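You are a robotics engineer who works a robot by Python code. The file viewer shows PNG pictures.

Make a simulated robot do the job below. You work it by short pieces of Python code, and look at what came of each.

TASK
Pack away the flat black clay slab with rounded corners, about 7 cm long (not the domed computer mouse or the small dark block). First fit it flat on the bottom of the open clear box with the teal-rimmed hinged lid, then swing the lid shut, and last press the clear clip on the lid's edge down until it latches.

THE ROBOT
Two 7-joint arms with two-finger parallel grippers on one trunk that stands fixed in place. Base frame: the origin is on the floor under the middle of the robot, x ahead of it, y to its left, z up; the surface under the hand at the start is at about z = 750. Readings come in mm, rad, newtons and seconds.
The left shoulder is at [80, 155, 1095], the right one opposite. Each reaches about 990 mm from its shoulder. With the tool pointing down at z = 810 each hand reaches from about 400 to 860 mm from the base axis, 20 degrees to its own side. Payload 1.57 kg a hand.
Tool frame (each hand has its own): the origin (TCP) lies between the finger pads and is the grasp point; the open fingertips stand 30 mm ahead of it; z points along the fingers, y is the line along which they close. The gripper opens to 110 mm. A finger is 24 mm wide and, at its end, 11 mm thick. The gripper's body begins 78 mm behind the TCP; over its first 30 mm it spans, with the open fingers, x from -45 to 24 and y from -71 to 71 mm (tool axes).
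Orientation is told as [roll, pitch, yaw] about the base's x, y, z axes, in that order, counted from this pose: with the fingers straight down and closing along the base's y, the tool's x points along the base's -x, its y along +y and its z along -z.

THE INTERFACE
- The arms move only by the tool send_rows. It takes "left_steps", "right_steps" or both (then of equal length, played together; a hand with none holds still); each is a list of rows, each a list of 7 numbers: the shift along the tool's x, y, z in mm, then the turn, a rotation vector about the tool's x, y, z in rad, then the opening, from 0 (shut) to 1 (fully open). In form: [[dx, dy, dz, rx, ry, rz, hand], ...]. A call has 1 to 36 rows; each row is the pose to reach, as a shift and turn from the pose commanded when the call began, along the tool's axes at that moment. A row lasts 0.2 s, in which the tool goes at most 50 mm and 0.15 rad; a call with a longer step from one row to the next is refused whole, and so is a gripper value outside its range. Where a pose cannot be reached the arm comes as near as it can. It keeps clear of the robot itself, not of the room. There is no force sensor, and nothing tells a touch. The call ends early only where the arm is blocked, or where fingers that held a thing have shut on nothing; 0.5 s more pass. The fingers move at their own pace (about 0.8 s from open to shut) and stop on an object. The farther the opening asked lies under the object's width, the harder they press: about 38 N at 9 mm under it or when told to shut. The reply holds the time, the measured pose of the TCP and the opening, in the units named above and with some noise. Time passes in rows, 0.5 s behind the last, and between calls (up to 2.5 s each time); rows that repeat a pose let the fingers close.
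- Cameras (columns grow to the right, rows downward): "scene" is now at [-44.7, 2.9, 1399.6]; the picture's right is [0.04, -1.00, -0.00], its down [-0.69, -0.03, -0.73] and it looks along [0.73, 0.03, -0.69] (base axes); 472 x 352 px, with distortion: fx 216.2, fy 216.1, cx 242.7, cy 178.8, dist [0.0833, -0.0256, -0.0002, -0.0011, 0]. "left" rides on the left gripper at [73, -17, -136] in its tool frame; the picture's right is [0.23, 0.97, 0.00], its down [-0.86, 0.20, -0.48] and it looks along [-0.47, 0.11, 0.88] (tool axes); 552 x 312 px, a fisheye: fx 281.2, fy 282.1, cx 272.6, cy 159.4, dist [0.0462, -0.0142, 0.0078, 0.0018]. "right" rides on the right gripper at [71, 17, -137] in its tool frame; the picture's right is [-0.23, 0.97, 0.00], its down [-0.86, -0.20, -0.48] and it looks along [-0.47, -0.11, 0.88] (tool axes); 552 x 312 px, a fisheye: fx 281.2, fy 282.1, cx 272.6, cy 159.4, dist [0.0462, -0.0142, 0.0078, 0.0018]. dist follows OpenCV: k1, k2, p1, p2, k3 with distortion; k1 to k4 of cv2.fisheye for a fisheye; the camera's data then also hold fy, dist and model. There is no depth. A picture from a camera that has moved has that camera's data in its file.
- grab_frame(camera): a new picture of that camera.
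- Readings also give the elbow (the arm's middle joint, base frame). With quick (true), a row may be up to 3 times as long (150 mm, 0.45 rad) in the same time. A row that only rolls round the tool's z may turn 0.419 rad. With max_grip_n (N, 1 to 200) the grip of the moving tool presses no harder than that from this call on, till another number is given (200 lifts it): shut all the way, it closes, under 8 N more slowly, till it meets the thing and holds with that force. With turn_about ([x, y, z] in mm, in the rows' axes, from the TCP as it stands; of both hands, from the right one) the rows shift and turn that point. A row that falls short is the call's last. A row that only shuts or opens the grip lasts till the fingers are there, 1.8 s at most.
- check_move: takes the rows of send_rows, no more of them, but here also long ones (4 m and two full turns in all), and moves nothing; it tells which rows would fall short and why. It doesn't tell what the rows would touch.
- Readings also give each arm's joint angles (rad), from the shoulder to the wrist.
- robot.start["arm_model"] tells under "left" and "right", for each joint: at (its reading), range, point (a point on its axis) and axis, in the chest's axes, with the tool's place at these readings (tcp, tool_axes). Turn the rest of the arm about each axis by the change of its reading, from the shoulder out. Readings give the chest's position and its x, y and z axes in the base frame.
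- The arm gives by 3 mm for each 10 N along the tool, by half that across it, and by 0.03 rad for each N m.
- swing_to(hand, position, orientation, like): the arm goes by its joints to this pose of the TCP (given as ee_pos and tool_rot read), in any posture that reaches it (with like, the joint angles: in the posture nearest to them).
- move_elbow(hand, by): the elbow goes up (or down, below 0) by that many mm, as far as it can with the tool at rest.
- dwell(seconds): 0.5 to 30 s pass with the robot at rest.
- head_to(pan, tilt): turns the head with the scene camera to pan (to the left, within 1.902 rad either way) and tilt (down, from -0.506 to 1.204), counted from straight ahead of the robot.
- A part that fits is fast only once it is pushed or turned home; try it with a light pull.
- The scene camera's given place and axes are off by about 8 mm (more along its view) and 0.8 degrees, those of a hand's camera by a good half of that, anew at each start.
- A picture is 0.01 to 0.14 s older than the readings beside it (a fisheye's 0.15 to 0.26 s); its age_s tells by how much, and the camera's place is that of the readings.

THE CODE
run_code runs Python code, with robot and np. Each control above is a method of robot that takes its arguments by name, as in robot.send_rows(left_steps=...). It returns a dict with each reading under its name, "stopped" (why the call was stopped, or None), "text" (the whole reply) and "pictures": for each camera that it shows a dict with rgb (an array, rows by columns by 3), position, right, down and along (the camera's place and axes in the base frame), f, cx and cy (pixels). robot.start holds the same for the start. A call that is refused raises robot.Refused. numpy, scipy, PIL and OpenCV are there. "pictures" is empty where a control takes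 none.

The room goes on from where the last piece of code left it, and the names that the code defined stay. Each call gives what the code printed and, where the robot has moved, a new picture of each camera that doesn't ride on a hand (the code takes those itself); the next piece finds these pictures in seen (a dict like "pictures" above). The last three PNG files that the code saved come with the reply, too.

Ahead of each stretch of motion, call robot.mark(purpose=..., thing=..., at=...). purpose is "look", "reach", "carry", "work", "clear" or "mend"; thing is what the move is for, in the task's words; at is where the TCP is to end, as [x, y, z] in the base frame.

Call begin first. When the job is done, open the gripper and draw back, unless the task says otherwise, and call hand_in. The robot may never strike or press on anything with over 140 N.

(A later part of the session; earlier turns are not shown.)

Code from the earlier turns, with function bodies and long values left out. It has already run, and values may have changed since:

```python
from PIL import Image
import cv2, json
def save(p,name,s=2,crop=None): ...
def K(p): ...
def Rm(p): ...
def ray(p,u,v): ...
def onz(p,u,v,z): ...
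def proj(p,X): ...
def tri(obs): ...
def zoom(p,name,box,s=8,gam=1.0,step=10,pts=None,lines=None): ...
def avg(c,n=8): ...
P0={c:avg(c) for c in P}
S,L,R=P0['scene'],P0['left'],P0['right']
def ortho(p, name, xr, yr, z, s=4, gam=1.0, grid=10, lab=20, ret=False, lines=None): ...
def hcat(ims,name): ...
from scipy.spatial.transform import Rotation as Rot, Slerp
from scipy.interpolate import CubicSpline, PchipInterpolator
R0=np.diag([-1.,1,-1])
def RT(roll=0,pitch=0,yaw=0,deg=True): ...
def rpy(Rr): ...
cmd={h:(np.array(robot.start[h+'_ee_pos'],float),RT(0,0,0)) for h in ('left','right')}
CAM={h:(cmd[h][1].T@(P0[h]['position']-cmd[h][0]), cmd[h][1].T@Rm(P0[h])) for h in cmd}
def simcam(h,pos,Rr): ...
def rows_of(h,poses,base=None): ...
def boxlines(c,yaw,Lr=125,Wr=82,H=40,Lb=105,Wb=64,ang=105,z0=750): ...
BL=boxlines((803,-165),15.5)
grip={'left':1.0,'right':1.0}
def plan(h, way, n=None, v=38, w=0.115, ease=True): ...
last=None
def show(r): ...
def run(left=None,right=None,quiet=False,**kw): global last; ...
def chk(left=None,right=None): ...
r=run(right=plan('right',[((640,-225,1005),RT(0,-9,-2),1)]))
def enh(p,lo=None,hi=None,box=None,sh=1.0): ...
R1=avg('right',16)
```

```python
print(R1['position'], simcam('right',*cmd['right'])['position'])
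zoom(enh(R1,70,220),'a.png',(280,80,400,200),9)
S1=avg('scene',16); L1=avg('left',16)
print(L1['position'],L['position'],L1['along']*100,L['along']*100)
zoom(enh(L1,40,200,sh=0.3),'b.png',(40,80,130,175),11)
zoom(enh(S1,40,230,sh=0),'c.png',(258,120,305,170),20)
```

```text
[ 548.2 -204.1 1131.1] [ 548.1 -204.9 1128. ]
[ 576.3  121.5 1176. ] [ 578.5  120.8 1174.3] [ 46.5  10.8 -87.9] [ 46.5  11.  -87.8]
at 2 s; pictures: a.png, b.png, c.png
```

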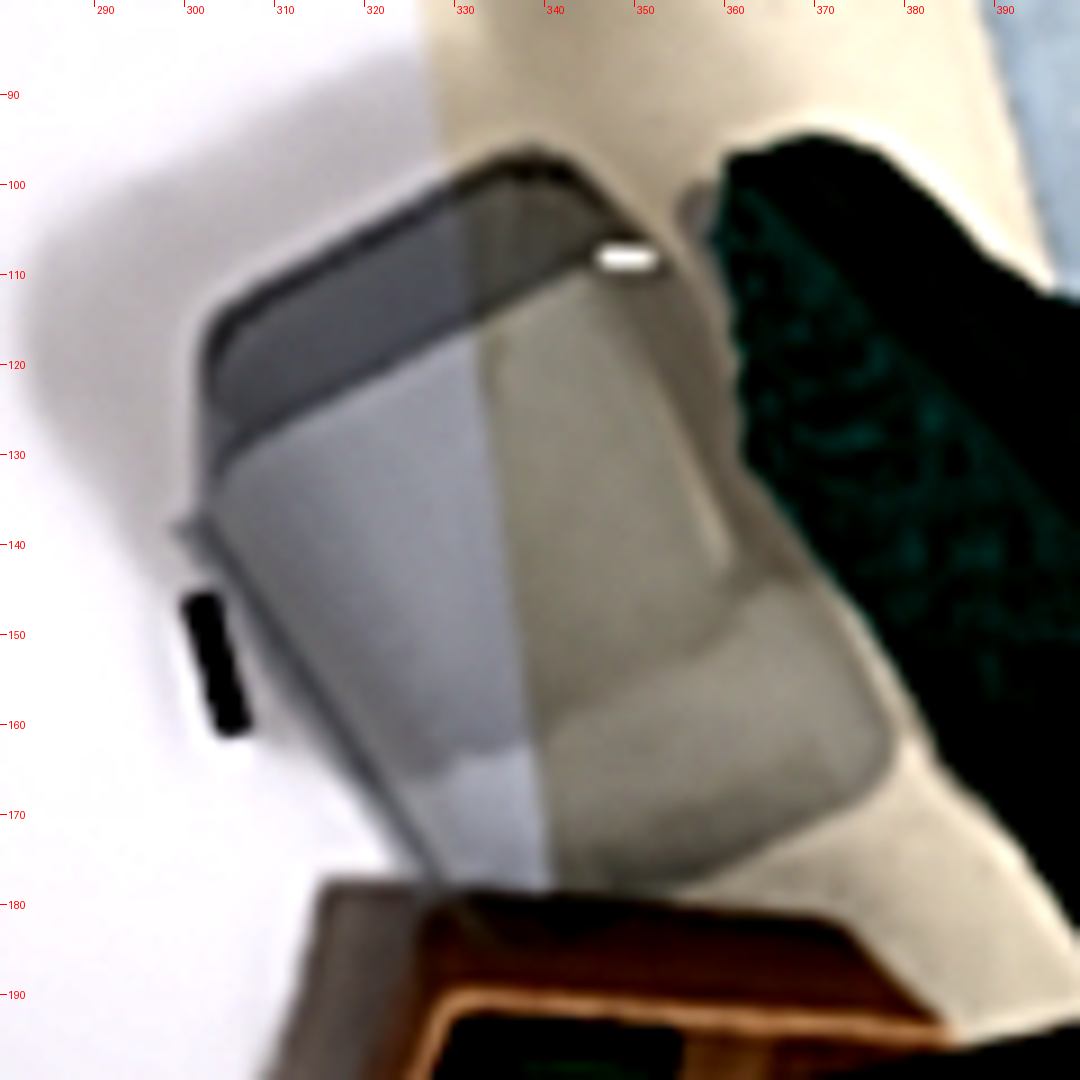

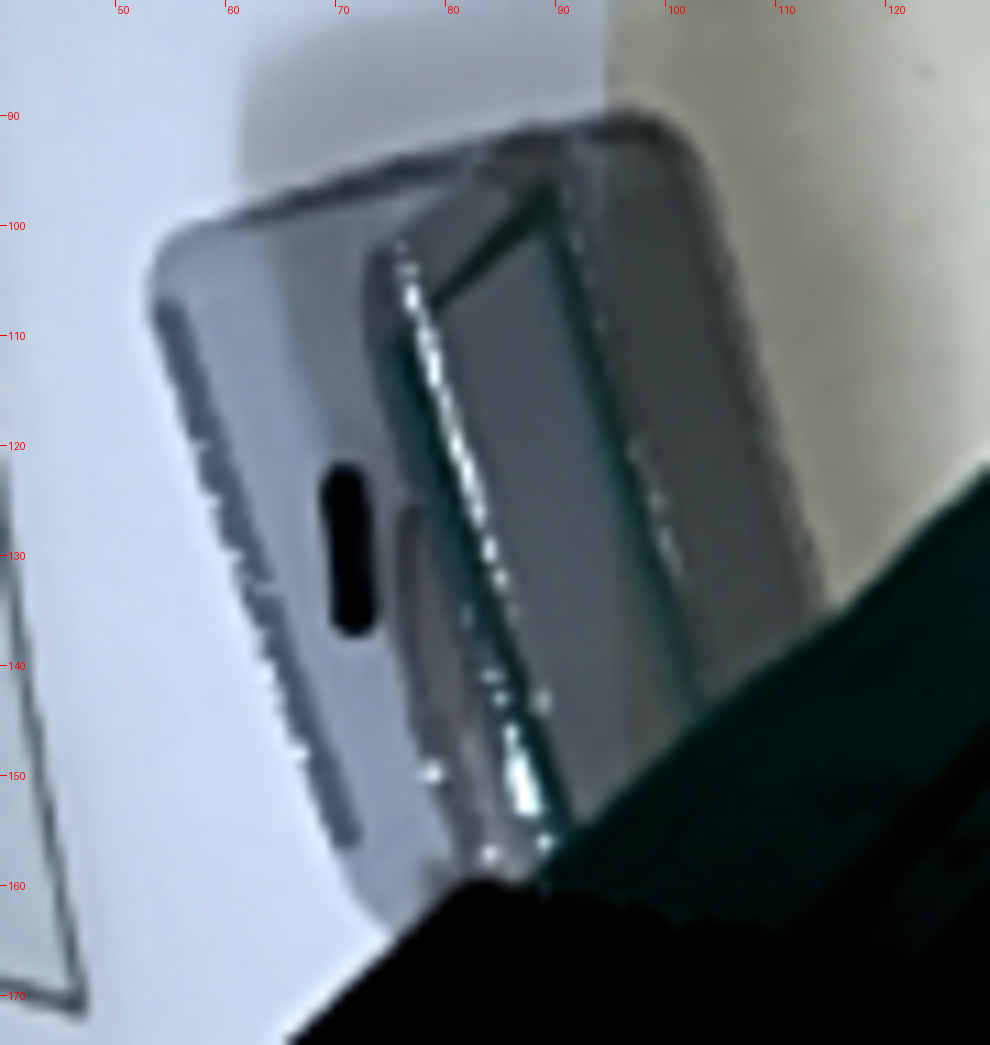

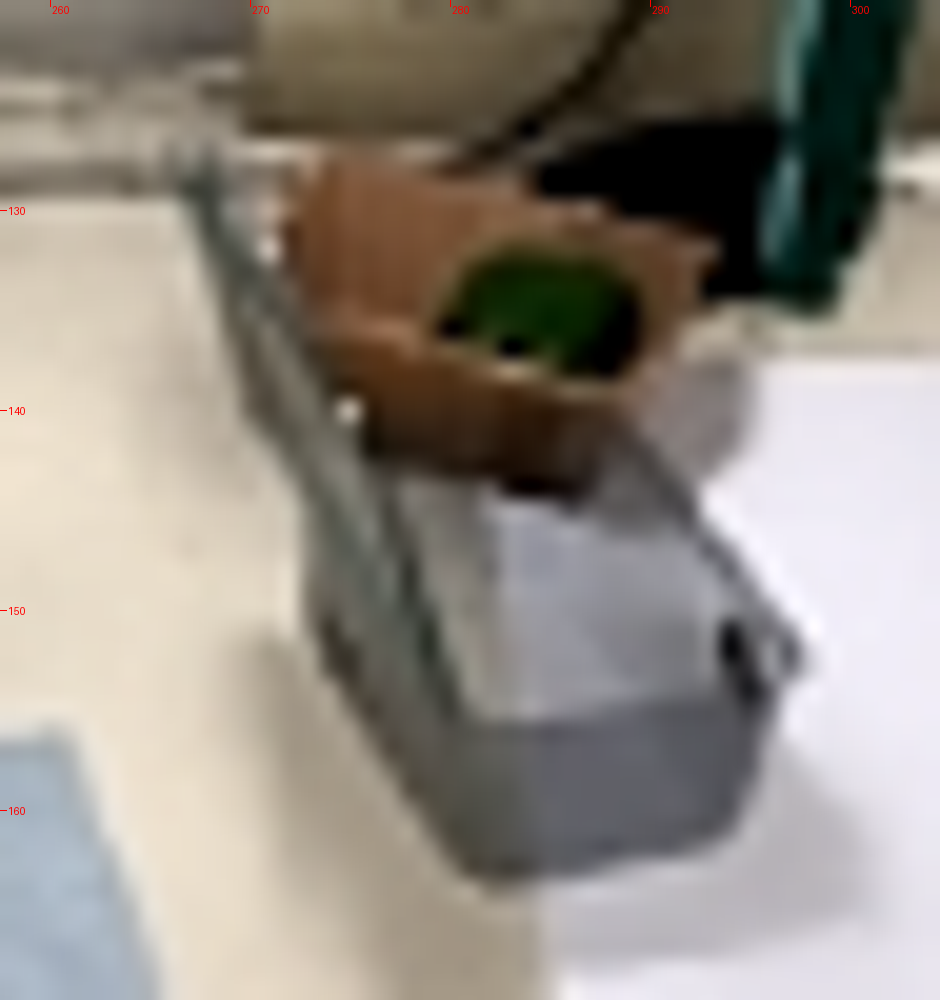

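```python
from scipy.optimize import least_squares
print('blackbit',tri([(R1,303.5,153.4),(L1,71.1,129.5),(R,366.5,175)]))
print('mat corner near',tri([(R1,220.6,80.8),(L1,34.3,44.7),(R,306.5,104.3)]))
print('mat corner far',tri([(R1,270.8,210.2),(L1,47,171.3)]))
print('ledge near end',tri([(R1,301,137.6),(L1,54.5,106.5)]))
def frame(b):
    a=np.radians(b['yaw']);return np.array([b['x'],b['y'],0.]),np.array([np.cos(a),np.sin(a),0]),np.array([-np.sin(a),np.cos(a),0]),np.array([0,0,1.])
def B(e_,n_,z,b=None):
    c,e,n,k=frame(b or box); return c+e*e_+n*n_+k*z
def toB(X,b=None):
    c,e,n,k=frame(b or box); X=np.array(X)-c; return np.array([X@e,X@n,X@k]).T
obs=[(R1,'bn',[(310,108.5),(320,103.8),(328,100.2)]),(R1,'rn',[(310,126.7),(325,119.5),(340,111.7)]),(R1,'rf',[(357,177.3),(365,173.5),(373,169.3)]),
(R1,'rl',[(372,146),(376.3,155)]),(R1,'rr',[(303.5,138),(315,157),(326,175)]),
(L1,'bl',[(104.5,98),(109,115),(114.5,132)]),(L1,'bn',[(96,89.6),(75,93.7)]),(L1,'rn',[(58,99.8)]),(L1,'rr',[(53,105),(71.5,160)])]
keys=['x','y','yaw','L','W','H','tp']
def res(v,obs=obs,z0=750):
    b=dict(zip(keys,v));o=[]
    for p,k,pts in obs:
        for u,w in pts:
            q=toB(onz(p,u,w,z0+(b['H'] if k[0]=='r' else 0)),b); t=b['tp'] if k[0]=='b' else 0
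            o.append({'n':-q[0]-b['L']/2,'f':q[0]-b['L']/2,'l':q[1]-b['W']/2,'r':-q[1]-b['W']/2}[k[1]]+t)
    return np.array(o)
s=least_squares(res,[795,-165,15,125,80,52,4]); box=dict(zip(keys,s.x)); print(box,s.fun)
def rr(Lx,W,r,n=5):
    o=[]
    for i,(a,b) in enumerate([(1,1),(-1,1),(-1,-1),(1,-1)]):
        for t in np.linspace(0,np.pi/2,n)+i*np.pi/2: o.append((a*(Lx/2-r)+r*np.cos(t),b*(W/2-r)+r*np.sin(t)))
    return o+o[:1]
def bl(b,ang=105):
    rim=[B(e,n,750+b['H'],b) for e,n in rr(b['L'],b['W'],10)]
    bot=[B(e,n,750,b) for e,n in rr(b['L']-2*b['tp'],b['W']-2*b['tp'],10)]
    a=np.radians(ang)
    lid=[B(e,b['W']/2-(n+b['W']/2)*np.cos(a),750+b['H']+(n+b['W']/2)*np.sin(a),b) for e,n in rr(b['L'],b['W'],10)]
    return [rim,bot,lid]
zoom(enh(R1,70,220),'a.png',(280,80,400,200),7,lines=bl(box))
zoom(enh(L1,40,200,sh=0.3),'b.png',(40,80,130,175),9,lines=bl(box))
zoom(enh(R,40,230),'c.png',(350,110,500,210),8,lines=bl(box))
```

```text
blackbit (array([ 825.3, -212.4,  757. ]), [array([ 0.1, -1. ]), array([-0.6,  1.6]), array([-0.2, -0.9])])
mat corner near (array([ 671.7, -299.4,  751.4]), [array([ 0.8, -0.6]), array([-0.6,  1.1]), array([-0.6, -0.9])])
mat corner far (array([ 942.4, -300.7,  754.3]), [array([-0. , -1.3]), array([-0.5,  1. ])])
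ledge near end (array([ 762. , -209.3,  802.6]), [array([-0.2, -2.2]), array([-0.7,  1.7])])
{'x': np.float64(800.2139151558545), 'y': np.float64(-154.3544409959285), 'yaw': np.float64(16.134415738236076), 'L': np.float64(123.86061080104442), 'W': np.float64(79.10920633007127), 'H': np.float64(56.92803542083048), 'tp': np.float64(6.233342941895431)} [-1.  -1.9 -2.8 -1.6 -2.3 -2.2  0.3  0.2 -0.5  1.   1.6  0.6  1.4  2.
 -1.6 -1.3  0.4  4.4  3.8  3.6 -2.  -2. ]
at 2 s; pictures: a.png, b.png, c.png
```

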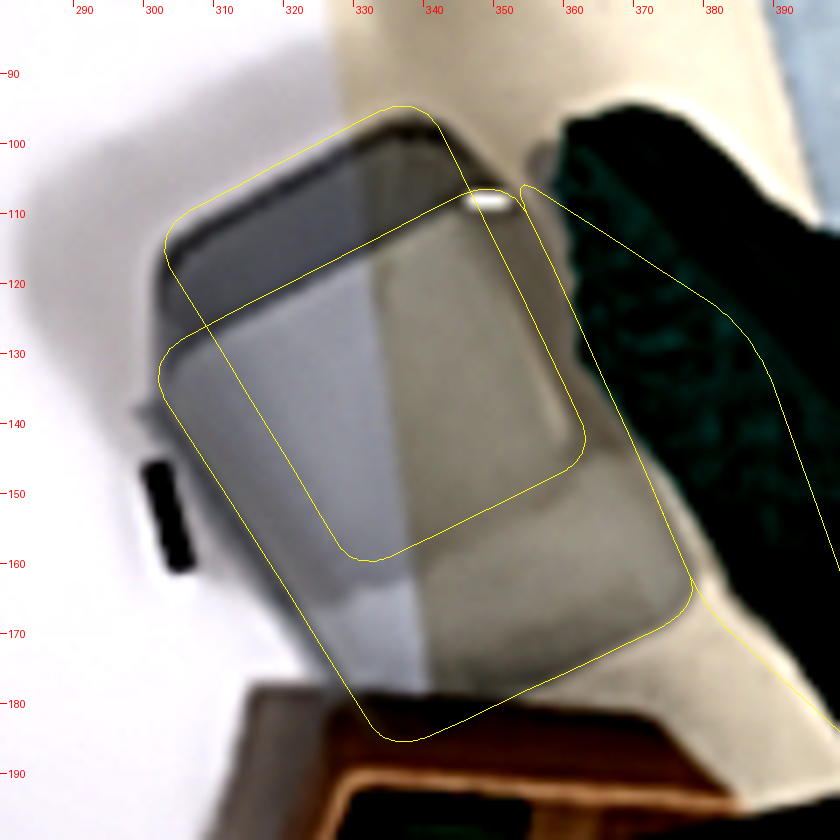

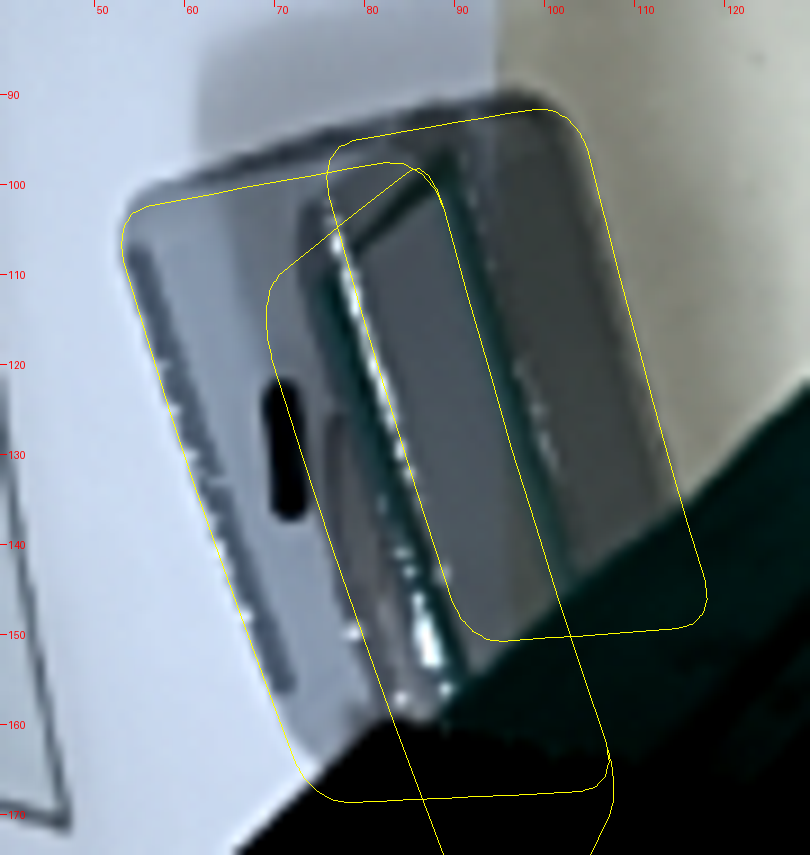

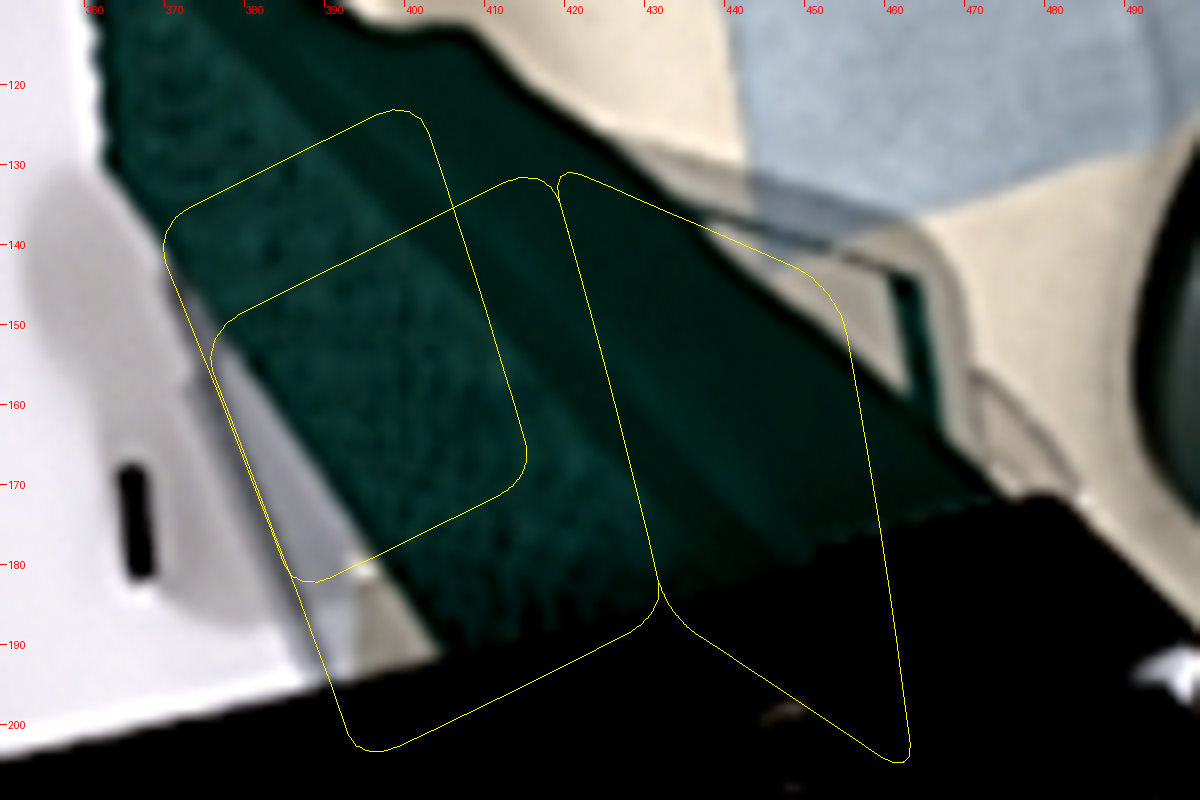

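```python
r=run(right=plan('right',[((635,-168,850),RT(0,0,-14.5),0.82)]))
R2=avg('right',12); save(R2,'a.png',2.5)
L2=avg('left',12); save(L2,'b.png',2.5)
ortho(R2,'c.png',(580,700),(-230,-110),760,7,gam=0.7)
```

```text
t 3.8 stopped None
left [ 650.7  138.5 1042.1] [0.  0.1 0.1] w 110.0 err [0.9 0.8 1.7] elbow [320.8, 175.8, 1405.5] [-0.129, 0.562, -0.07, 1.487, -0.138, 1.107, 0.131]
right [ 632.6 -168.   849.8] [ -0.2   0.1 -14.6] w 90.0 err [-2.4  0.  -0.2] elbow [382.2, -188.5, 1343.7] [-0.03, 0.78, -0.073, 1.693, -0.178, 0.672, 0.372]
at 4 s; pictures: scene, a.png, b.png, c.png
```

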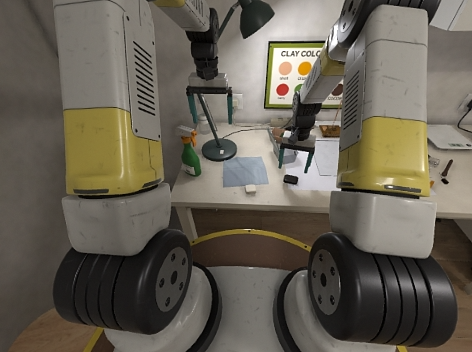

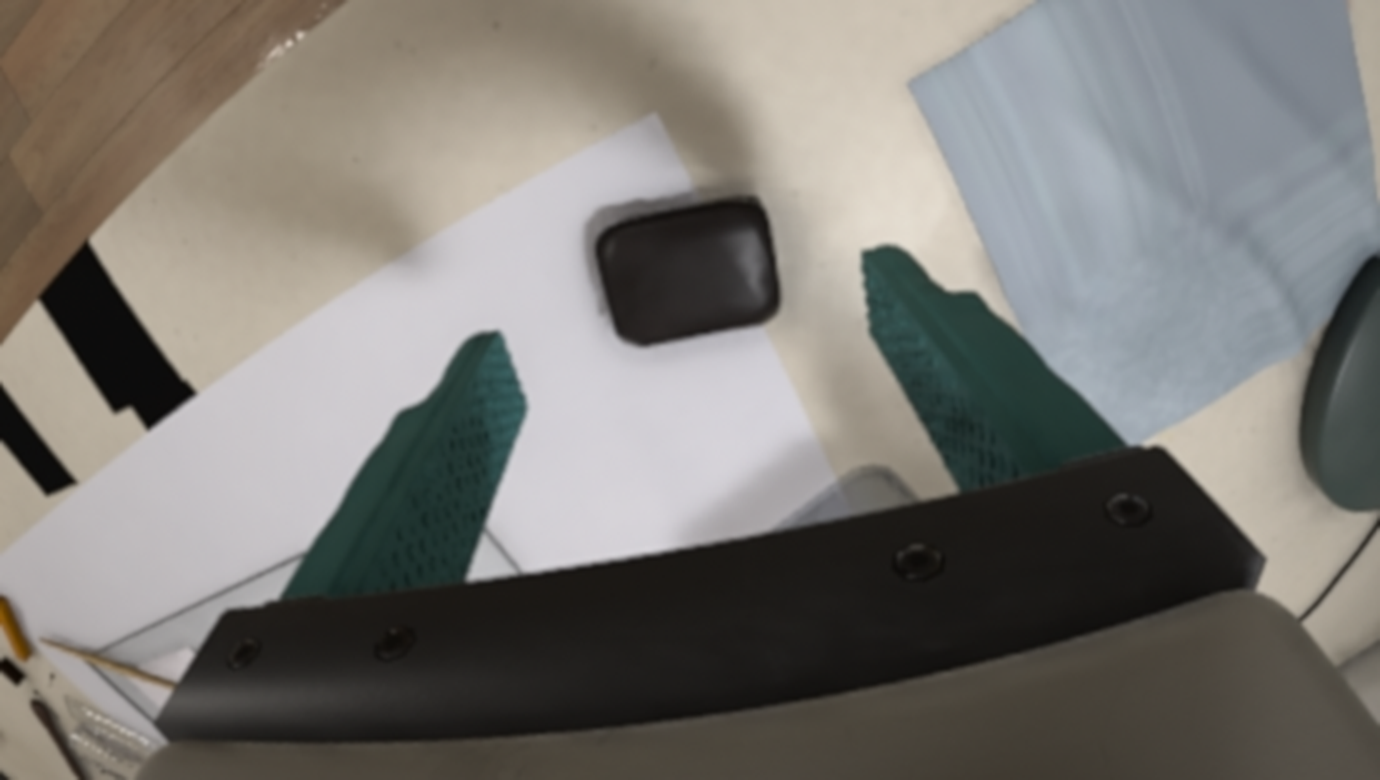

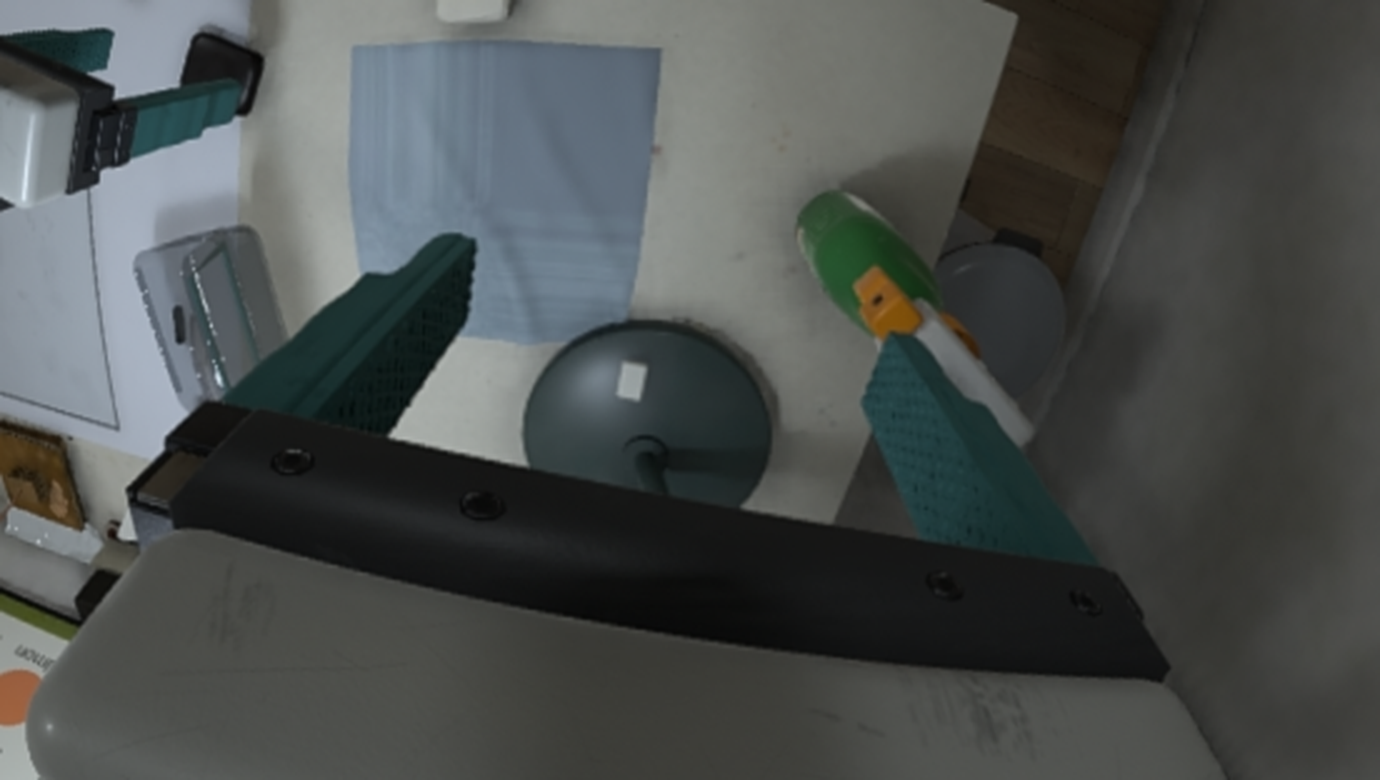

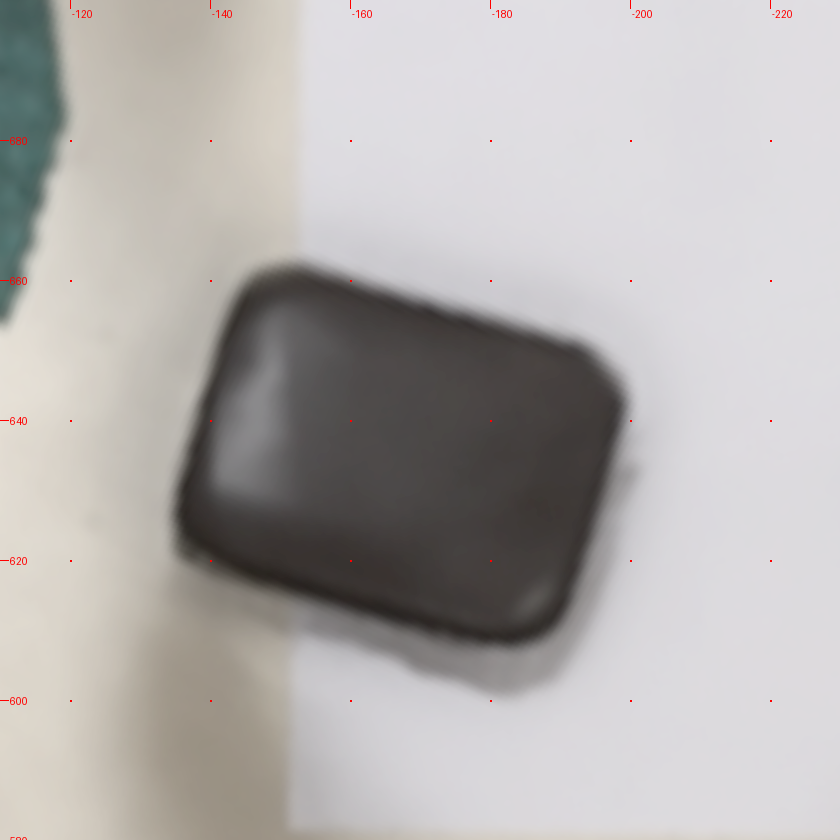

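```python
def sub(p,u,v,w=4):
    g=cv2.cvtColor(p['rgb'],cv2.COLOR_RGB2GRAY); c=np.array([[[u,v]]],np.float32)
    cv2.cornerSubPix(g,c,(w,w),(-1,-1),(3,40,0.01)); return c[0,0]
f=lambda x,y:((x+.5)/2.5-.5,(y+.5)/2.5-.5)
print('cloth',tri([(R,431.7,44.3),(R2,*f(908,82)),(L2,*f(352,45))]))
print('cloth',tri([(R,431.7,44.3),(R2,*f(908,82))]))
print('paper',tri([(R,*f(968,86)),(R2,*f(657,112))]))
print('tape',tri([(R,*f(601,149)),(R1,*f(356,101)),(R2,*f(196,394))]))
print('tape2',tri([(R,*f(415,198)),(R1,*f(191,174)),(R2,*f(76,483))]))
def tool(h,r=None):
    r=r or last; return np.array(r[h+'_ee_pos']),RT(*r[h+'_tool_rot'],deg=False)
def fingers(pos,Q,w):
    o=[]
    for s in (1,-1):
        o.append([pos+Q@np.array([x,s*(w/2+y),30]) for x,y in [(-12,0),(12,0),(12,11),(-12,11),(-12,0)]])
        o.append([pos+Q@np.array([x,s*(w/2),z]) for x,z in [(-12,-70),(-12,30),(12,30),(12,-70)]])
    return o
pos,Q=tool('right')
print(Q.T@(R2['position']-pos))
zoom(R2,'a.png',(100,70,460,250),4,gam=0.6,step=20,lines=fingers(pos,Q,90))
zoom(L2,'b.png',(0,0,120,90),10,gam=0.6,lines=fingers(pos,Q,90))
hcat([ortho(p,None,(590,680),(-215,-120),757,5,gam=.7) for p in (R,R1,R2)],'c.png')
```

```text
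cloth (array([608.9, -74.5, 755.1]), [array([ 0.6, -0.6]), array([-1.3,  0.9]), array([0.1, 0.5])])
cloth (array([610.7, -71.1, 747. ]), [array([-0. , -0.3]), array([0.3, 0.6])])
paper (array([ 583.7, -151.8,  750.4]), [array([-0. , -0.8]), array([0.5, 1.4])])
tape (array([ 578.3, -384.2,  751.8]), [array([-0.5, -0.4]), array([0.9, 0. ]), array([-0.3,  0.5])])
tape2 (array([ 574.6, -509.8,  752. ]), [array([-0.8, -0.9]), array([1.2, 0.1]), array([-0.2,  0.9])])
[  72.2   16.5 -137.3]
at 4 s; pictures: a.png, b.png, c.png
```

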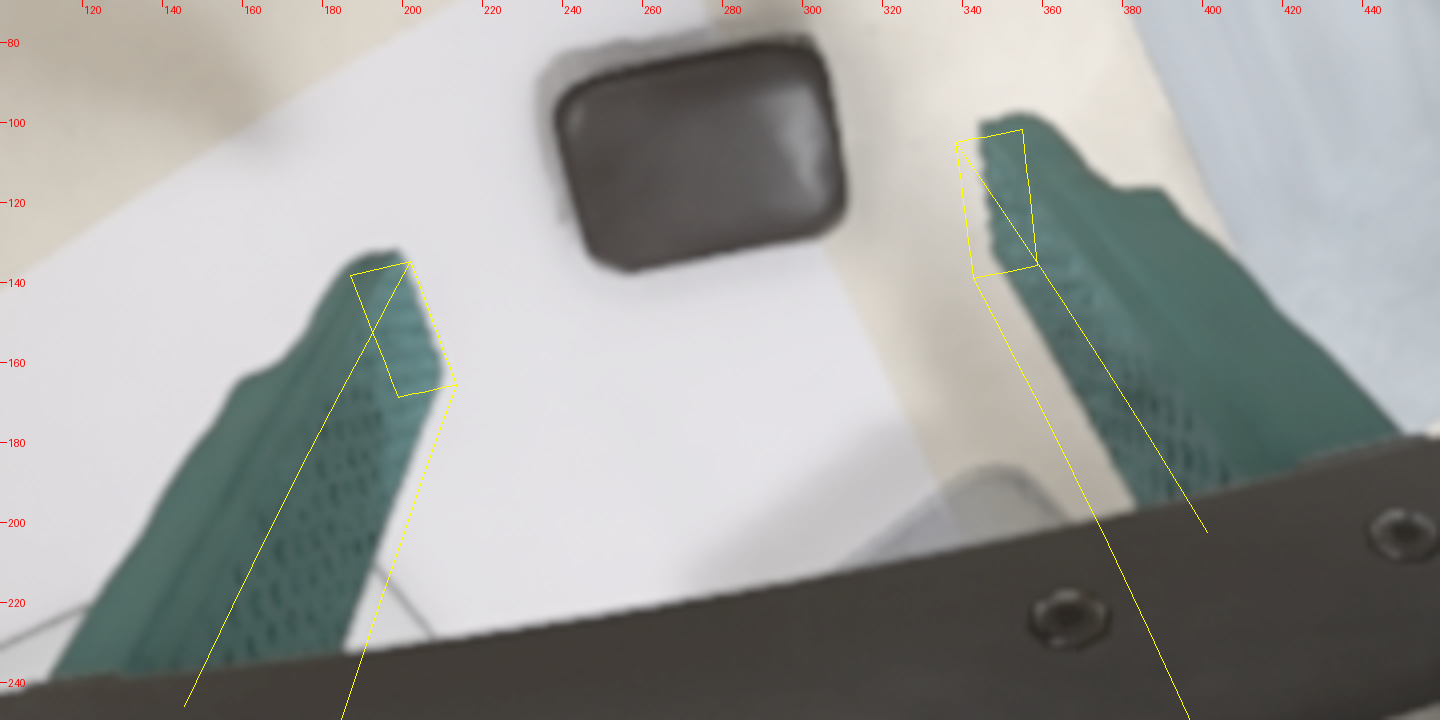

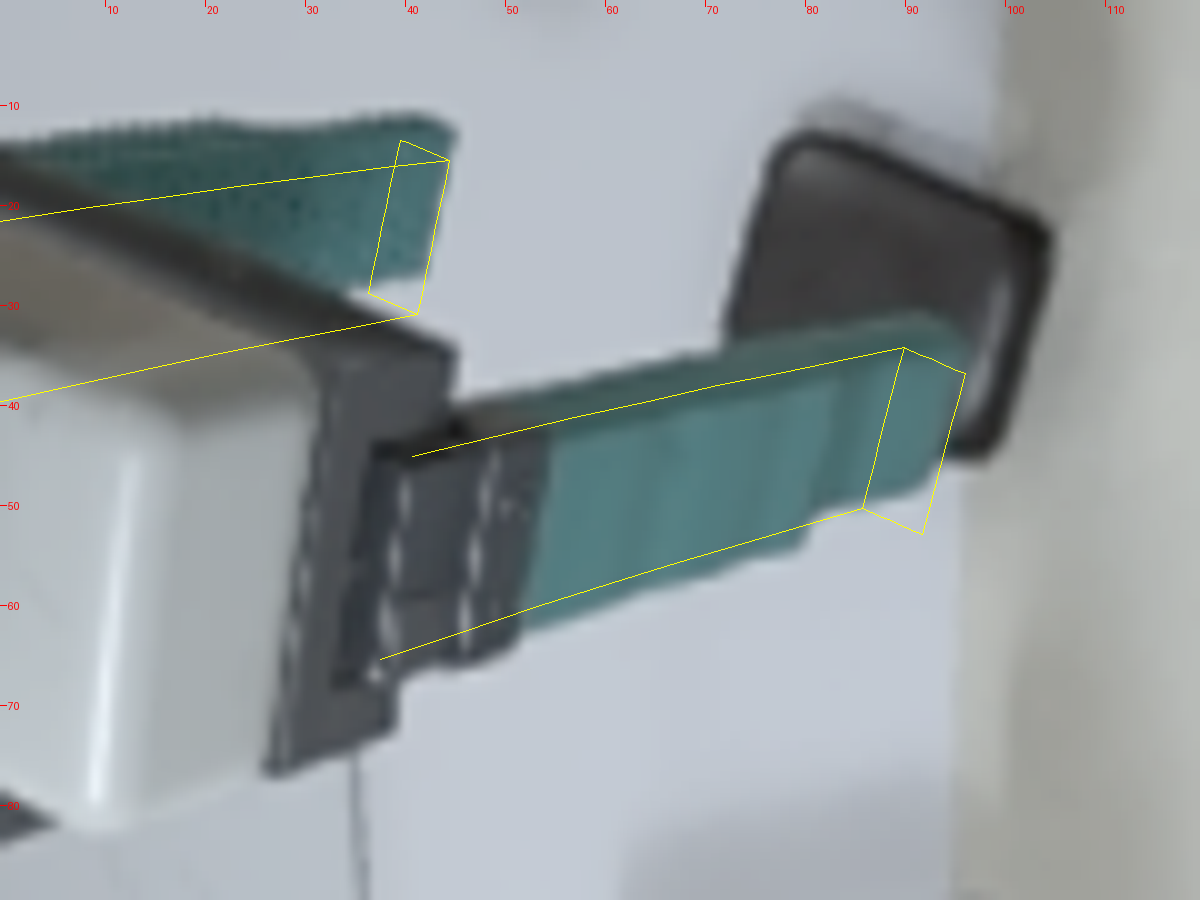

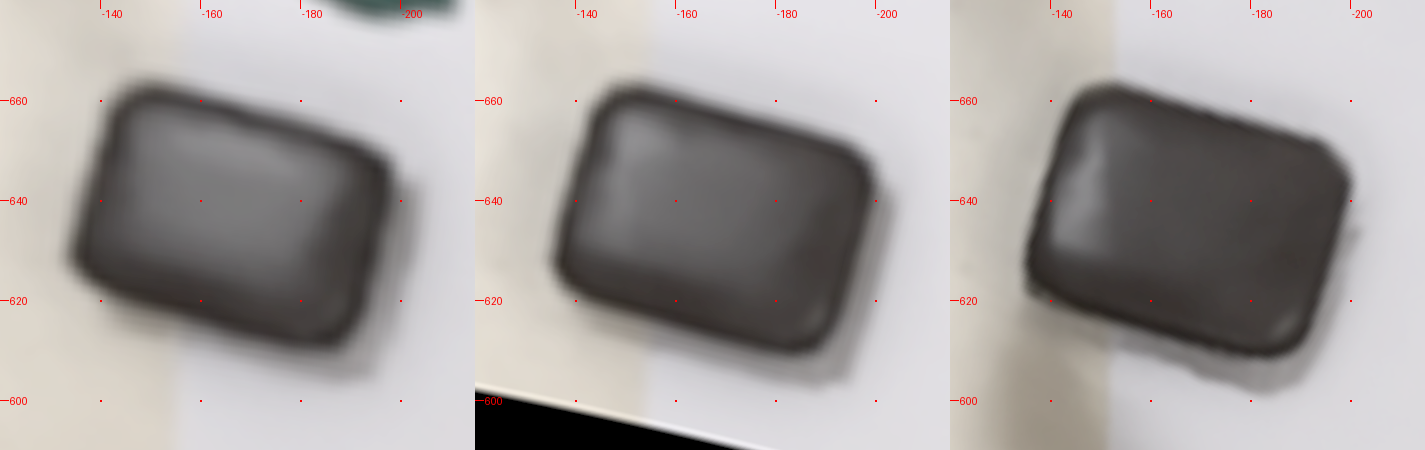

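```python
def patches(items,name,w=12,s=9):
    ims=[]
    for p,u,v in items:
        M=np.array([[1/s,0,u-w],[0,1/s,v-w]],np.float32)
        a=cv2.warpAffine(p['rgb'],M,(2*w*s,2*w*s),flags=cv2.INTER_CUBIC|cv2.WARP_INVERSE_MAP).astype(float)
        a=((a-a.min())/(a.max()-a.min()+1e-6)*255).astype(np.uint8)
        cv2.drawMarker(a,(w*s,w*s),(255,0,0),cv2.MARKER_CROSS,10,1); cv2.putText(a,str(len(ims)),(3,14),0,.5,(255,0,0)); ims.append(a)
    n=6; 
    while len(ims)%n: ims.append(ims[0]*0)
    Image.fromarray(np.vstack([np.hstack(ims[i:i+n]) for i in range(0,len(ims),n)])).save(name)
V={'R0':R,'R1':R1,'R2':R2,'L1':L1,'L2':L2,'S0':S}
F={'cloth':{'R0':(431.7,44.3),'R2':f(908,82),'L1':f(352,45),'S0':(268.3,183.3)},
'cloth2':{'R0':f(1288,56),'L1':f(662,48),'S0':(222.5,186.4)},
'cloth3':{'R1':f(997,283),'S0':(260.6,156)},
'paper':{'R0':f(968,86),'R2':f(657,112),'S0':(287.5,188.8)},
'tape':{'R0':f(601,149),'R1':f(356,101),'R2':f(196,394)},
'tape2':{'R0':f(415,198),'R1':f(191,174),'R2':f(76,483)},
'tape3':{'R0':f(367,206),'R1':f(152,188),'R2':f(48,495)},
'tape4':{'R0':f(563,18),'R2':f(88,241)},
'mat':{'R1':(220.6,80.8),'L1':(34.3,44.7),'R0':(306.5,104.3),'S0':(319.3,175)},
'mat2':{'R1':(270.8,210.2),'L1':(47,171.3),'S0':(308.7,139.8)},
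'bit':{'R1':(303.5,153.4),'L1':(71.1,129.5),'R0':(366.3,175)},
'switch':{'R0':f(1321,315),'R1':f(1259,239),'L1':f(631,382),'S0':(221.2,151.3)},
}
items=[(V[k],*uv) for n in F for k,uv in F[n].items() if k!='S0']
patches(items,'a.png')
FT=[('R0',(12,-54.85,30),(185.6,135.5)),('R0',(12,54.85,30),(360,97)),('R0',(-12,-54.85,30),(197.3,164.5)),('R0',(-12,54.85,30),(362.3,130)),
('R2',(12,-45,30),(199.7,131.7)),('R2',(12,45,30),(344.2,100)),('R2',(-12,-45,30),(210.5,162)),('R2',(-12,45,30),(347.7,132.7)),
('L1',(12,-55,30),f(476,238)),('L1',(12,55,30),f(888,334)),('L1',(-12,-55,30),f(469,317)),('L1',(-12,55,30),f(862,403))]
patches([(V[k],*uv) for k,_,uv in FT]+[(L2,45,12.5),(L2,41.7,27)],'b.png')
```

```text
at 4 s; pictures: a.png, b.png
```

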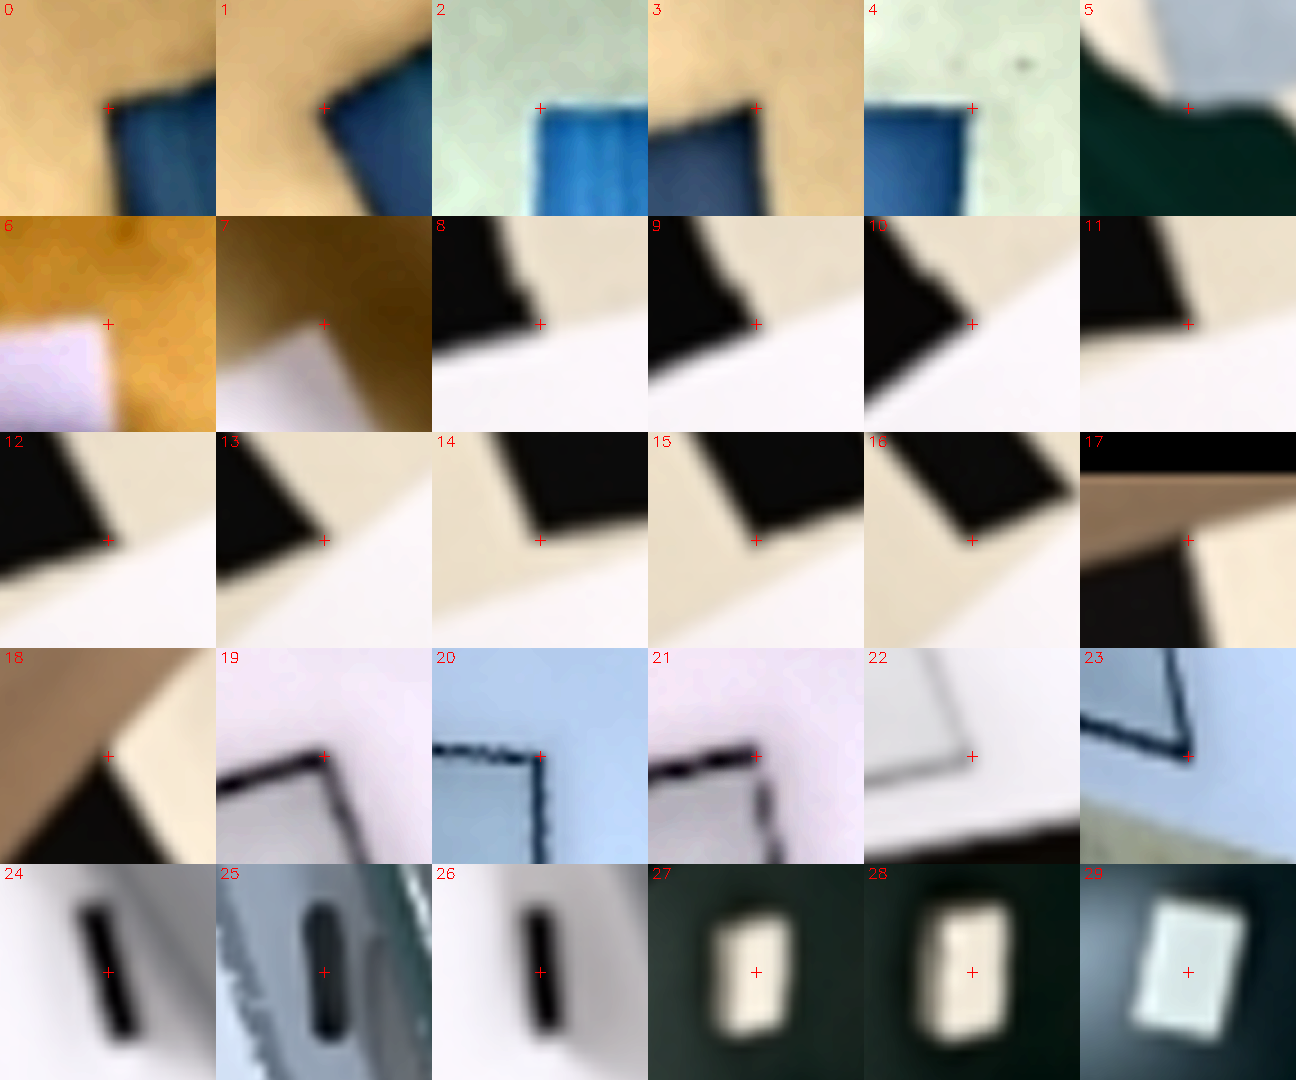

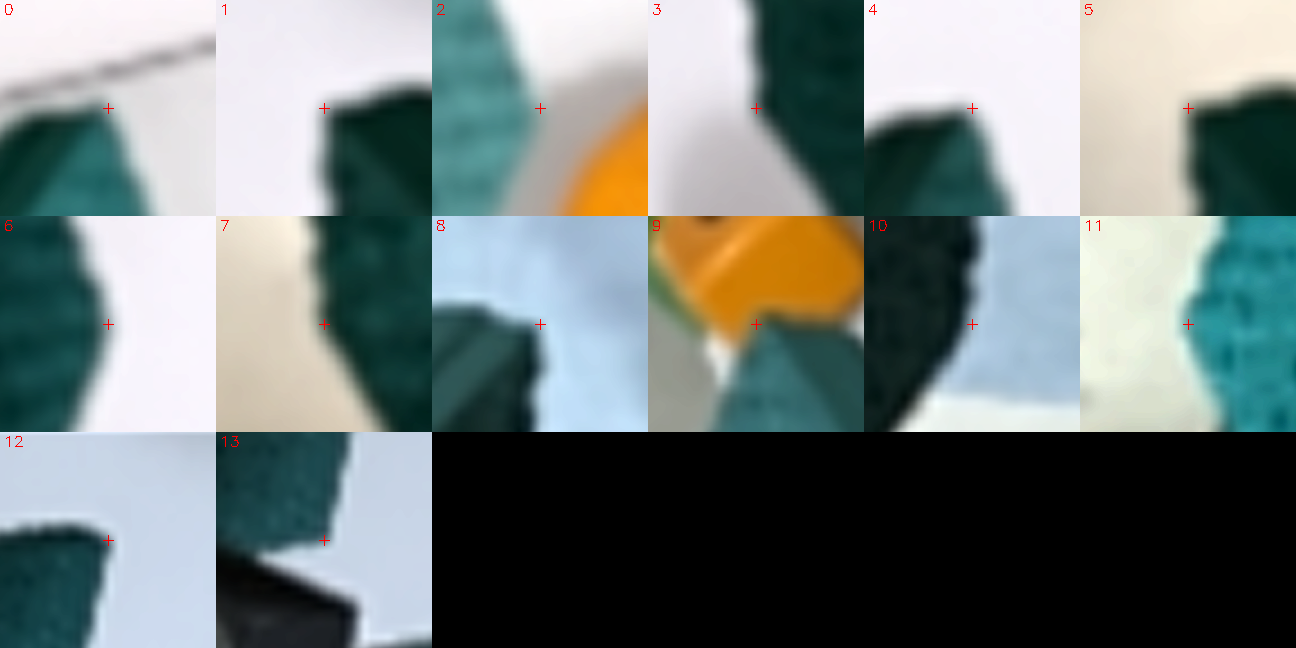

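```python
F.pop('cloth3',None)
F['paper']['R0']=(F['paper']['R0'][0]-.7,F['paper']['R0'][1]-.7);F['paper']['R2']=(F['paper']['R2'][0]-.7,F['paper']['R2'][1]-.4)
for n,k in [('tape','R0'),('tape','R1'),('tape2','R0'),('tape2','R1'),('tape2','R2')]: F[n][k]=(F[n][k][0]+.8,F[n][k][1]+.3)
F['switch']['R0']=(F['switch']['R0'][0]+.3,F['switch']['R0'][1]+.3)
TP={'R0':tool('right',robot.start),'R2':tool('right'),'L1':(np.array([650.8,138.4,1042.2]),RT(0,.002,.001,deg=False)),'L2':tool('left'),'R1':(np.array([637.6,-224.8,1005.3]),RT(.002,-.154,-.037,deg=False))}
for k in TP: print(k,TP[k][1].T@(V[k]['position']-TP[k][0]), 100*TP[k][1].T@V[k]['along'])
def corr(p,d):
    q=dict(p); M=Rot.from_matrix(Rm(p)).as_matrix(); q['position']=p['position']+M@d[:3]
    M=M@Rot.from_rotvec(np.radians(d[3:6])).as_matrix(); q['right'],q['down'],q['along']=M.T; return q
NOM={'R':dict(R,position=np.array([71,17,-137.])),'L':dict(L,position=np.array([73,-17,-136.]))}
for c,ks in (('R',['R0','R1','R2']),('L',['L1','L2'])):
    M=Rot.from_matrix([TP[k][1].T@Rm(V[k]) for k in ks]).mean().as_matrix(); NOM[c]['right'],NOM[c]['down'],NOM[c]['along']=M.T
SCR={'R':[f(243,652),f(394,642),f(917,562),f(1128,509)],'L':[f(293,461),f(483,505),f(943,585),f(1085,601)]}
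flat=['paper','tape','tape2','tape3','tape4']
XT=[('L2','R2',(12,-45,30),(45.5,12.3)),('L2','R2',(-12,-45,30),(41.7,27))]
def BA(zs=3):
    names=list(F); vs=list(V)
    X0=np.concatenate([tri([(V[k],*uv) for k,uv in F[n].items()])[0] for n in names])
    def unpack(v):
        C={'R':v[0:6],'L':v[6:12],'S':v[12:18]}; ex=v[18:26]
        D={k:v[26+6*i:32+6*i] for i,k in enumerate(vs)}; X=dict(zip(names,v[26+6*len(vs):].reshape(-1,3))); return C,ex,D,X
    def rs(v):
        C,ex,D,X=unpack(v); o=[]
        W={k:corr(corr(V[k],D[k]),C[k[0]]) for k in vs}
        for n in names:
            for k,uv in F[n].items(): o+=list((proj(W[k],X[n])[0]-uv)/0.5)
        N={c:corr(NOM[c],C[c]) for c in 'RL'}
        tip=lambda x: np.array([x[0]*(1+ex[1]/12),x[1]+np.sign(x[1])*ex[2],x[2]+ex[3]])
        for k,x,uv in FT: o+=list((proj(N[k[0]],tip(x))[0]-uv)/0.7)
        for c in 'RL':
            for y,uv in zip([-ex[6],-ex[7],ex[7],ex[6]],SCR[c]): o+=list((proj(N[c],[ex[4],y,ex[5]])[0]-uv)/1.0)
        for k,kk,x,uv in XT:
            pc=corr(V[kk],D[kk]); Xw=pc['position']+Rm(pc)@Rm(NOM[kk[0]]).T@(tip(x)-NOM[kk[0]]['position'])
            o+=list((proj(W[k],Xw)[0]-uv)/0.7)
        for n in flat: o.append((X[n][2]-ex[0])/0.4)
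        o+=[(ex[0]-750)/zs,ex[1]/1,ex[2]/1,ex[3]/0.7]
        for c in C: o+=list(C[c]/(np.array([3,3,5,.4,.4,.4])*(1.8 if c=='S' else 1)))
        for k in D: o+=list(D[k]/np.array([.7,.7,.7,.12,.12,.12]))
        return np.array(o)
    s=least_squares(rs,np.r_[np.zeros(18),750,0,0,0,20,-80,45,27,np.zeros(6*len(vs)),X0],loss='soft_l1',f_scale=2)
    sd=np.sqrt(np.diag(np.linalg.inv(s.jac.T@s.jac)))
    C,ex,D,X=unpack(s.x)
    with np.printoptions(precision=2):
        print(C,'\nex',ex,'sd',sd[:26],'\n',D,'\n',X,'rms',np.sqrt(np.mean(s.fun**2)))
    return C,ex,D,X,{k:corr(corr(V[k],D[k]),C[k[0]]) for k in vs}
C,ex,D,X,W=BA(10)
hcat([ortho(W[k],None,(590,680),(-215,-120),756,4,gam=.7) for k in ('R0','R1','R2','L1')],'c.png')
```

```text
R0 [  72.2   17.1 -136. ] [-46.4 -11.   87.9]
R2 [  72.2   16.5 -137.3] [-46.5 -10.8  87.9]
L1 [  74.8  -16.8 -133.7] [-46.6  10.8  87.8]
L2 [  74.8  -16.8 -133.7] [-46.6  10.8  87.8]
R1 [  69.7   17.7 -138.1] [-46.4 -11.   87.9]
{'R': array([-1.88,  1.15,  6.24, -0.13,  0.23, -0.11]), 'L': array([ 0.3 ,  7.12, -3.48,  0.2 ,  0.23, -0.18]), 'S': array([ 1.58,  1.02,  6.23, -0.19, -0.18, -0.2 ])} 
ex [749.27  -0.86   1.08   0.04  23.18 -87.13  46.41  25.38] sd [0.48 0.72 1.96 0.21 0.15 0.11 0.53 0.76 2.05 0.22 0.16 0.12 4.53 4.58
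 5.07 0.31 0.29 0.32 2.53 0.19 0.58 0.69 1.06 1.64 1.11 0.62] 
 {'R0': array([-0.3 , -0.21, -0.74,  0.08,  0.  ,  0.02]), 'R1': array([ 0.21, -0.7 ,  0.49,  0.08,  0.07,  0.01]), 'R2': array([ 0.14,  0.79, -0.08, -0.12, -0.03, -0.11]), 'L1': array([ 0.05,  0.09,  0.16, -0.02,  0.02,  0.04]), 'L2': array([-0.01, -0.02, -0.01,  0.01, -0.  ,  0.  ]), 'S0': array([ 0.03,  0.02,  0.04, -0.01, -0.01, -0.01])} 
 {'cloth': array([612.66, -77.1 , 751.43]), 'cloth2': array([584.19, 112.8 , 752.73]), 'paper': array([ 586.23, -155.56,  749.28]), 'tape': array([ 583.55, -384.46,  749.43]), 'tape2': array([ 580.86, -508.83,  749.28]), 'tape3': array([ 574.98, -544.18,  749.19]), 'tape4': array([ 500.1 , -386.36,  749.18]), 'mat': array([ 675.41, -300.38,  751.49]), 'mat2': array([ 949.21, -301.1 ,  751.72]), 'bit': array([ 830.38, -213.37,  753.98]), 'switch': array([782.86, 138.95, 787.62])} rms 0.46947866289836426
at 4 s; pictures: c.png
```

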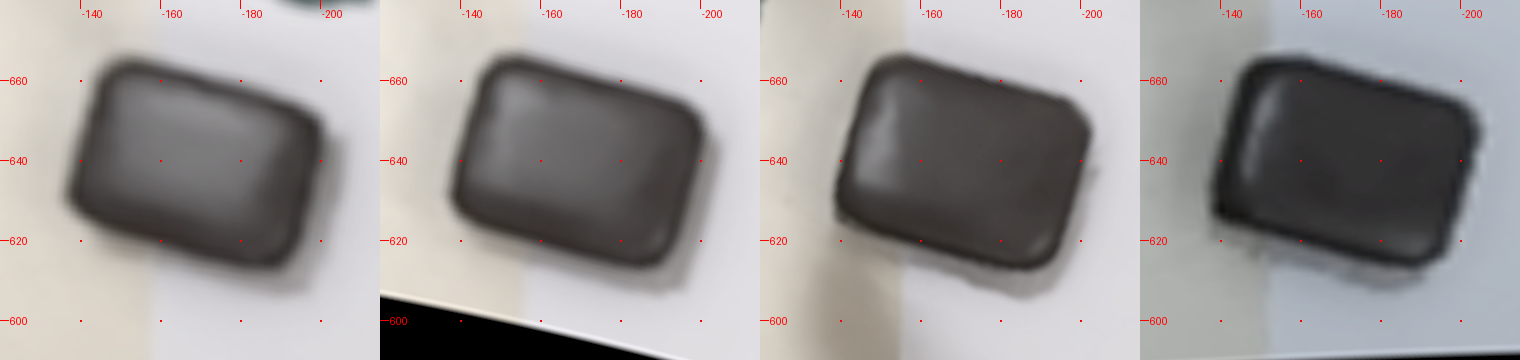

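```python
C,ex,D,X,W=BA(1.5)
cmd['right']=(cmd['right'][0]+[-2.4,0.1,0],cmd['right'][1]); cmd['left']=(cmd['left'][0]+[0.95,0.75,1.75],cmd['left'][1])
r=run(right=plan('right',[((639,-170,810),RT(0,0,-14.5),0.72),((639.3,-170,782.5),RT(0,0,-14.5),0.68)],n=5))
R3=avg('right',6); save(R3,'a.png',2.5)
L3=avg('left',8); zoom(L3,'b.png',(0,0,160,100),8,gam=0.7)
```

```text
{'R': array([-1.88,  1.18,  5.92, -0.14,  0.23, -0.11]), 'L': array([ 0.3 ,  7.16, -3.81,  0.19,  0.23, -0.18]), 'S': array([ 1.6 ,  0.93,  6.16, -0.18, -0.18, -0.2 ])} 
ex [749.81  -0.84   1.17   0.02  23.22 -87.34  46.49  25.42] sd [0.48 0.71 1.49 0.21 0.15 0.11 0.53 0.74 1.57 0.22 0.16 0.12 4.53 4.56
 5.06 0.31 0.29 0.32 1.3  0.18 0.47 0.68 1.06 1.41 1.06 0.59] 
 {'R0': array([-0.28, -0.22, -0.72,  0.08,  0.01,  0.02]), 'R1': array([ 0.21, -0.68,  0.48,  0.08,  0.07,  0.01]), 'R2': array([ 0.11,  0.83, -0.12, -0.12, -0.04, -0.12]), 'L1': array([ 0.03,  0.08,  0.15, -0.02,  0.01,  0.04]), 'L2': array([-0.  , -0.01,  0.  ,  0.  ,  0.  ,  0.  ]), 'S0': array([ 0.03,  0.02,  0.04, -0.  , -0.  , -0.01])} 
 {'cloth': array([612.54, -77.12, 751.85]), 'cloth2': array([584.07, 112.75, 753.16]), 'paper': array([ 586.1 , -155.56,  749.81]), 'tape': array([ 583.43, -384.32,  749.96]), 'tape2': array([ 580.74, -508.62,  749.81]), 'tape3': array([ 574.87, -543.96,  749.73]), 'tape4': array([ 500.03, -386.22,  749.71]), 'mat': array([ 675.26, -300.31,  751.95]), 'mat2': array([ 948.99, -301.04,  752.18]), 'bit': array([ 830.19, -213.33,  754.43]), 'switch': array([782.69, 138.89, 788.04])} rms 0.4700114135003486
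t 5.3 stopped None
left [ 650.8  138.4 1042.1] [0.  0.1 0.1] w 110.0 err [ 0.  -0.  -0.1] elbow [320.8, 175.8, 1405.5] [-0.129, 0.562, -0.07, 1.487, -0.138, 1.107, 0.131]
right [ 640.6 -170.4  782.7] [  0.   -0.1 -14.6] w 75.0 err [ 1.3 -0.4  0.2] elbow [416.2, -188.4, 1302.6] [-0.009, 0.92, -0.08, 1.649, -0.18, 0.571, 0.367]
at 5 s; pictures: scene, a.png, b.png
```

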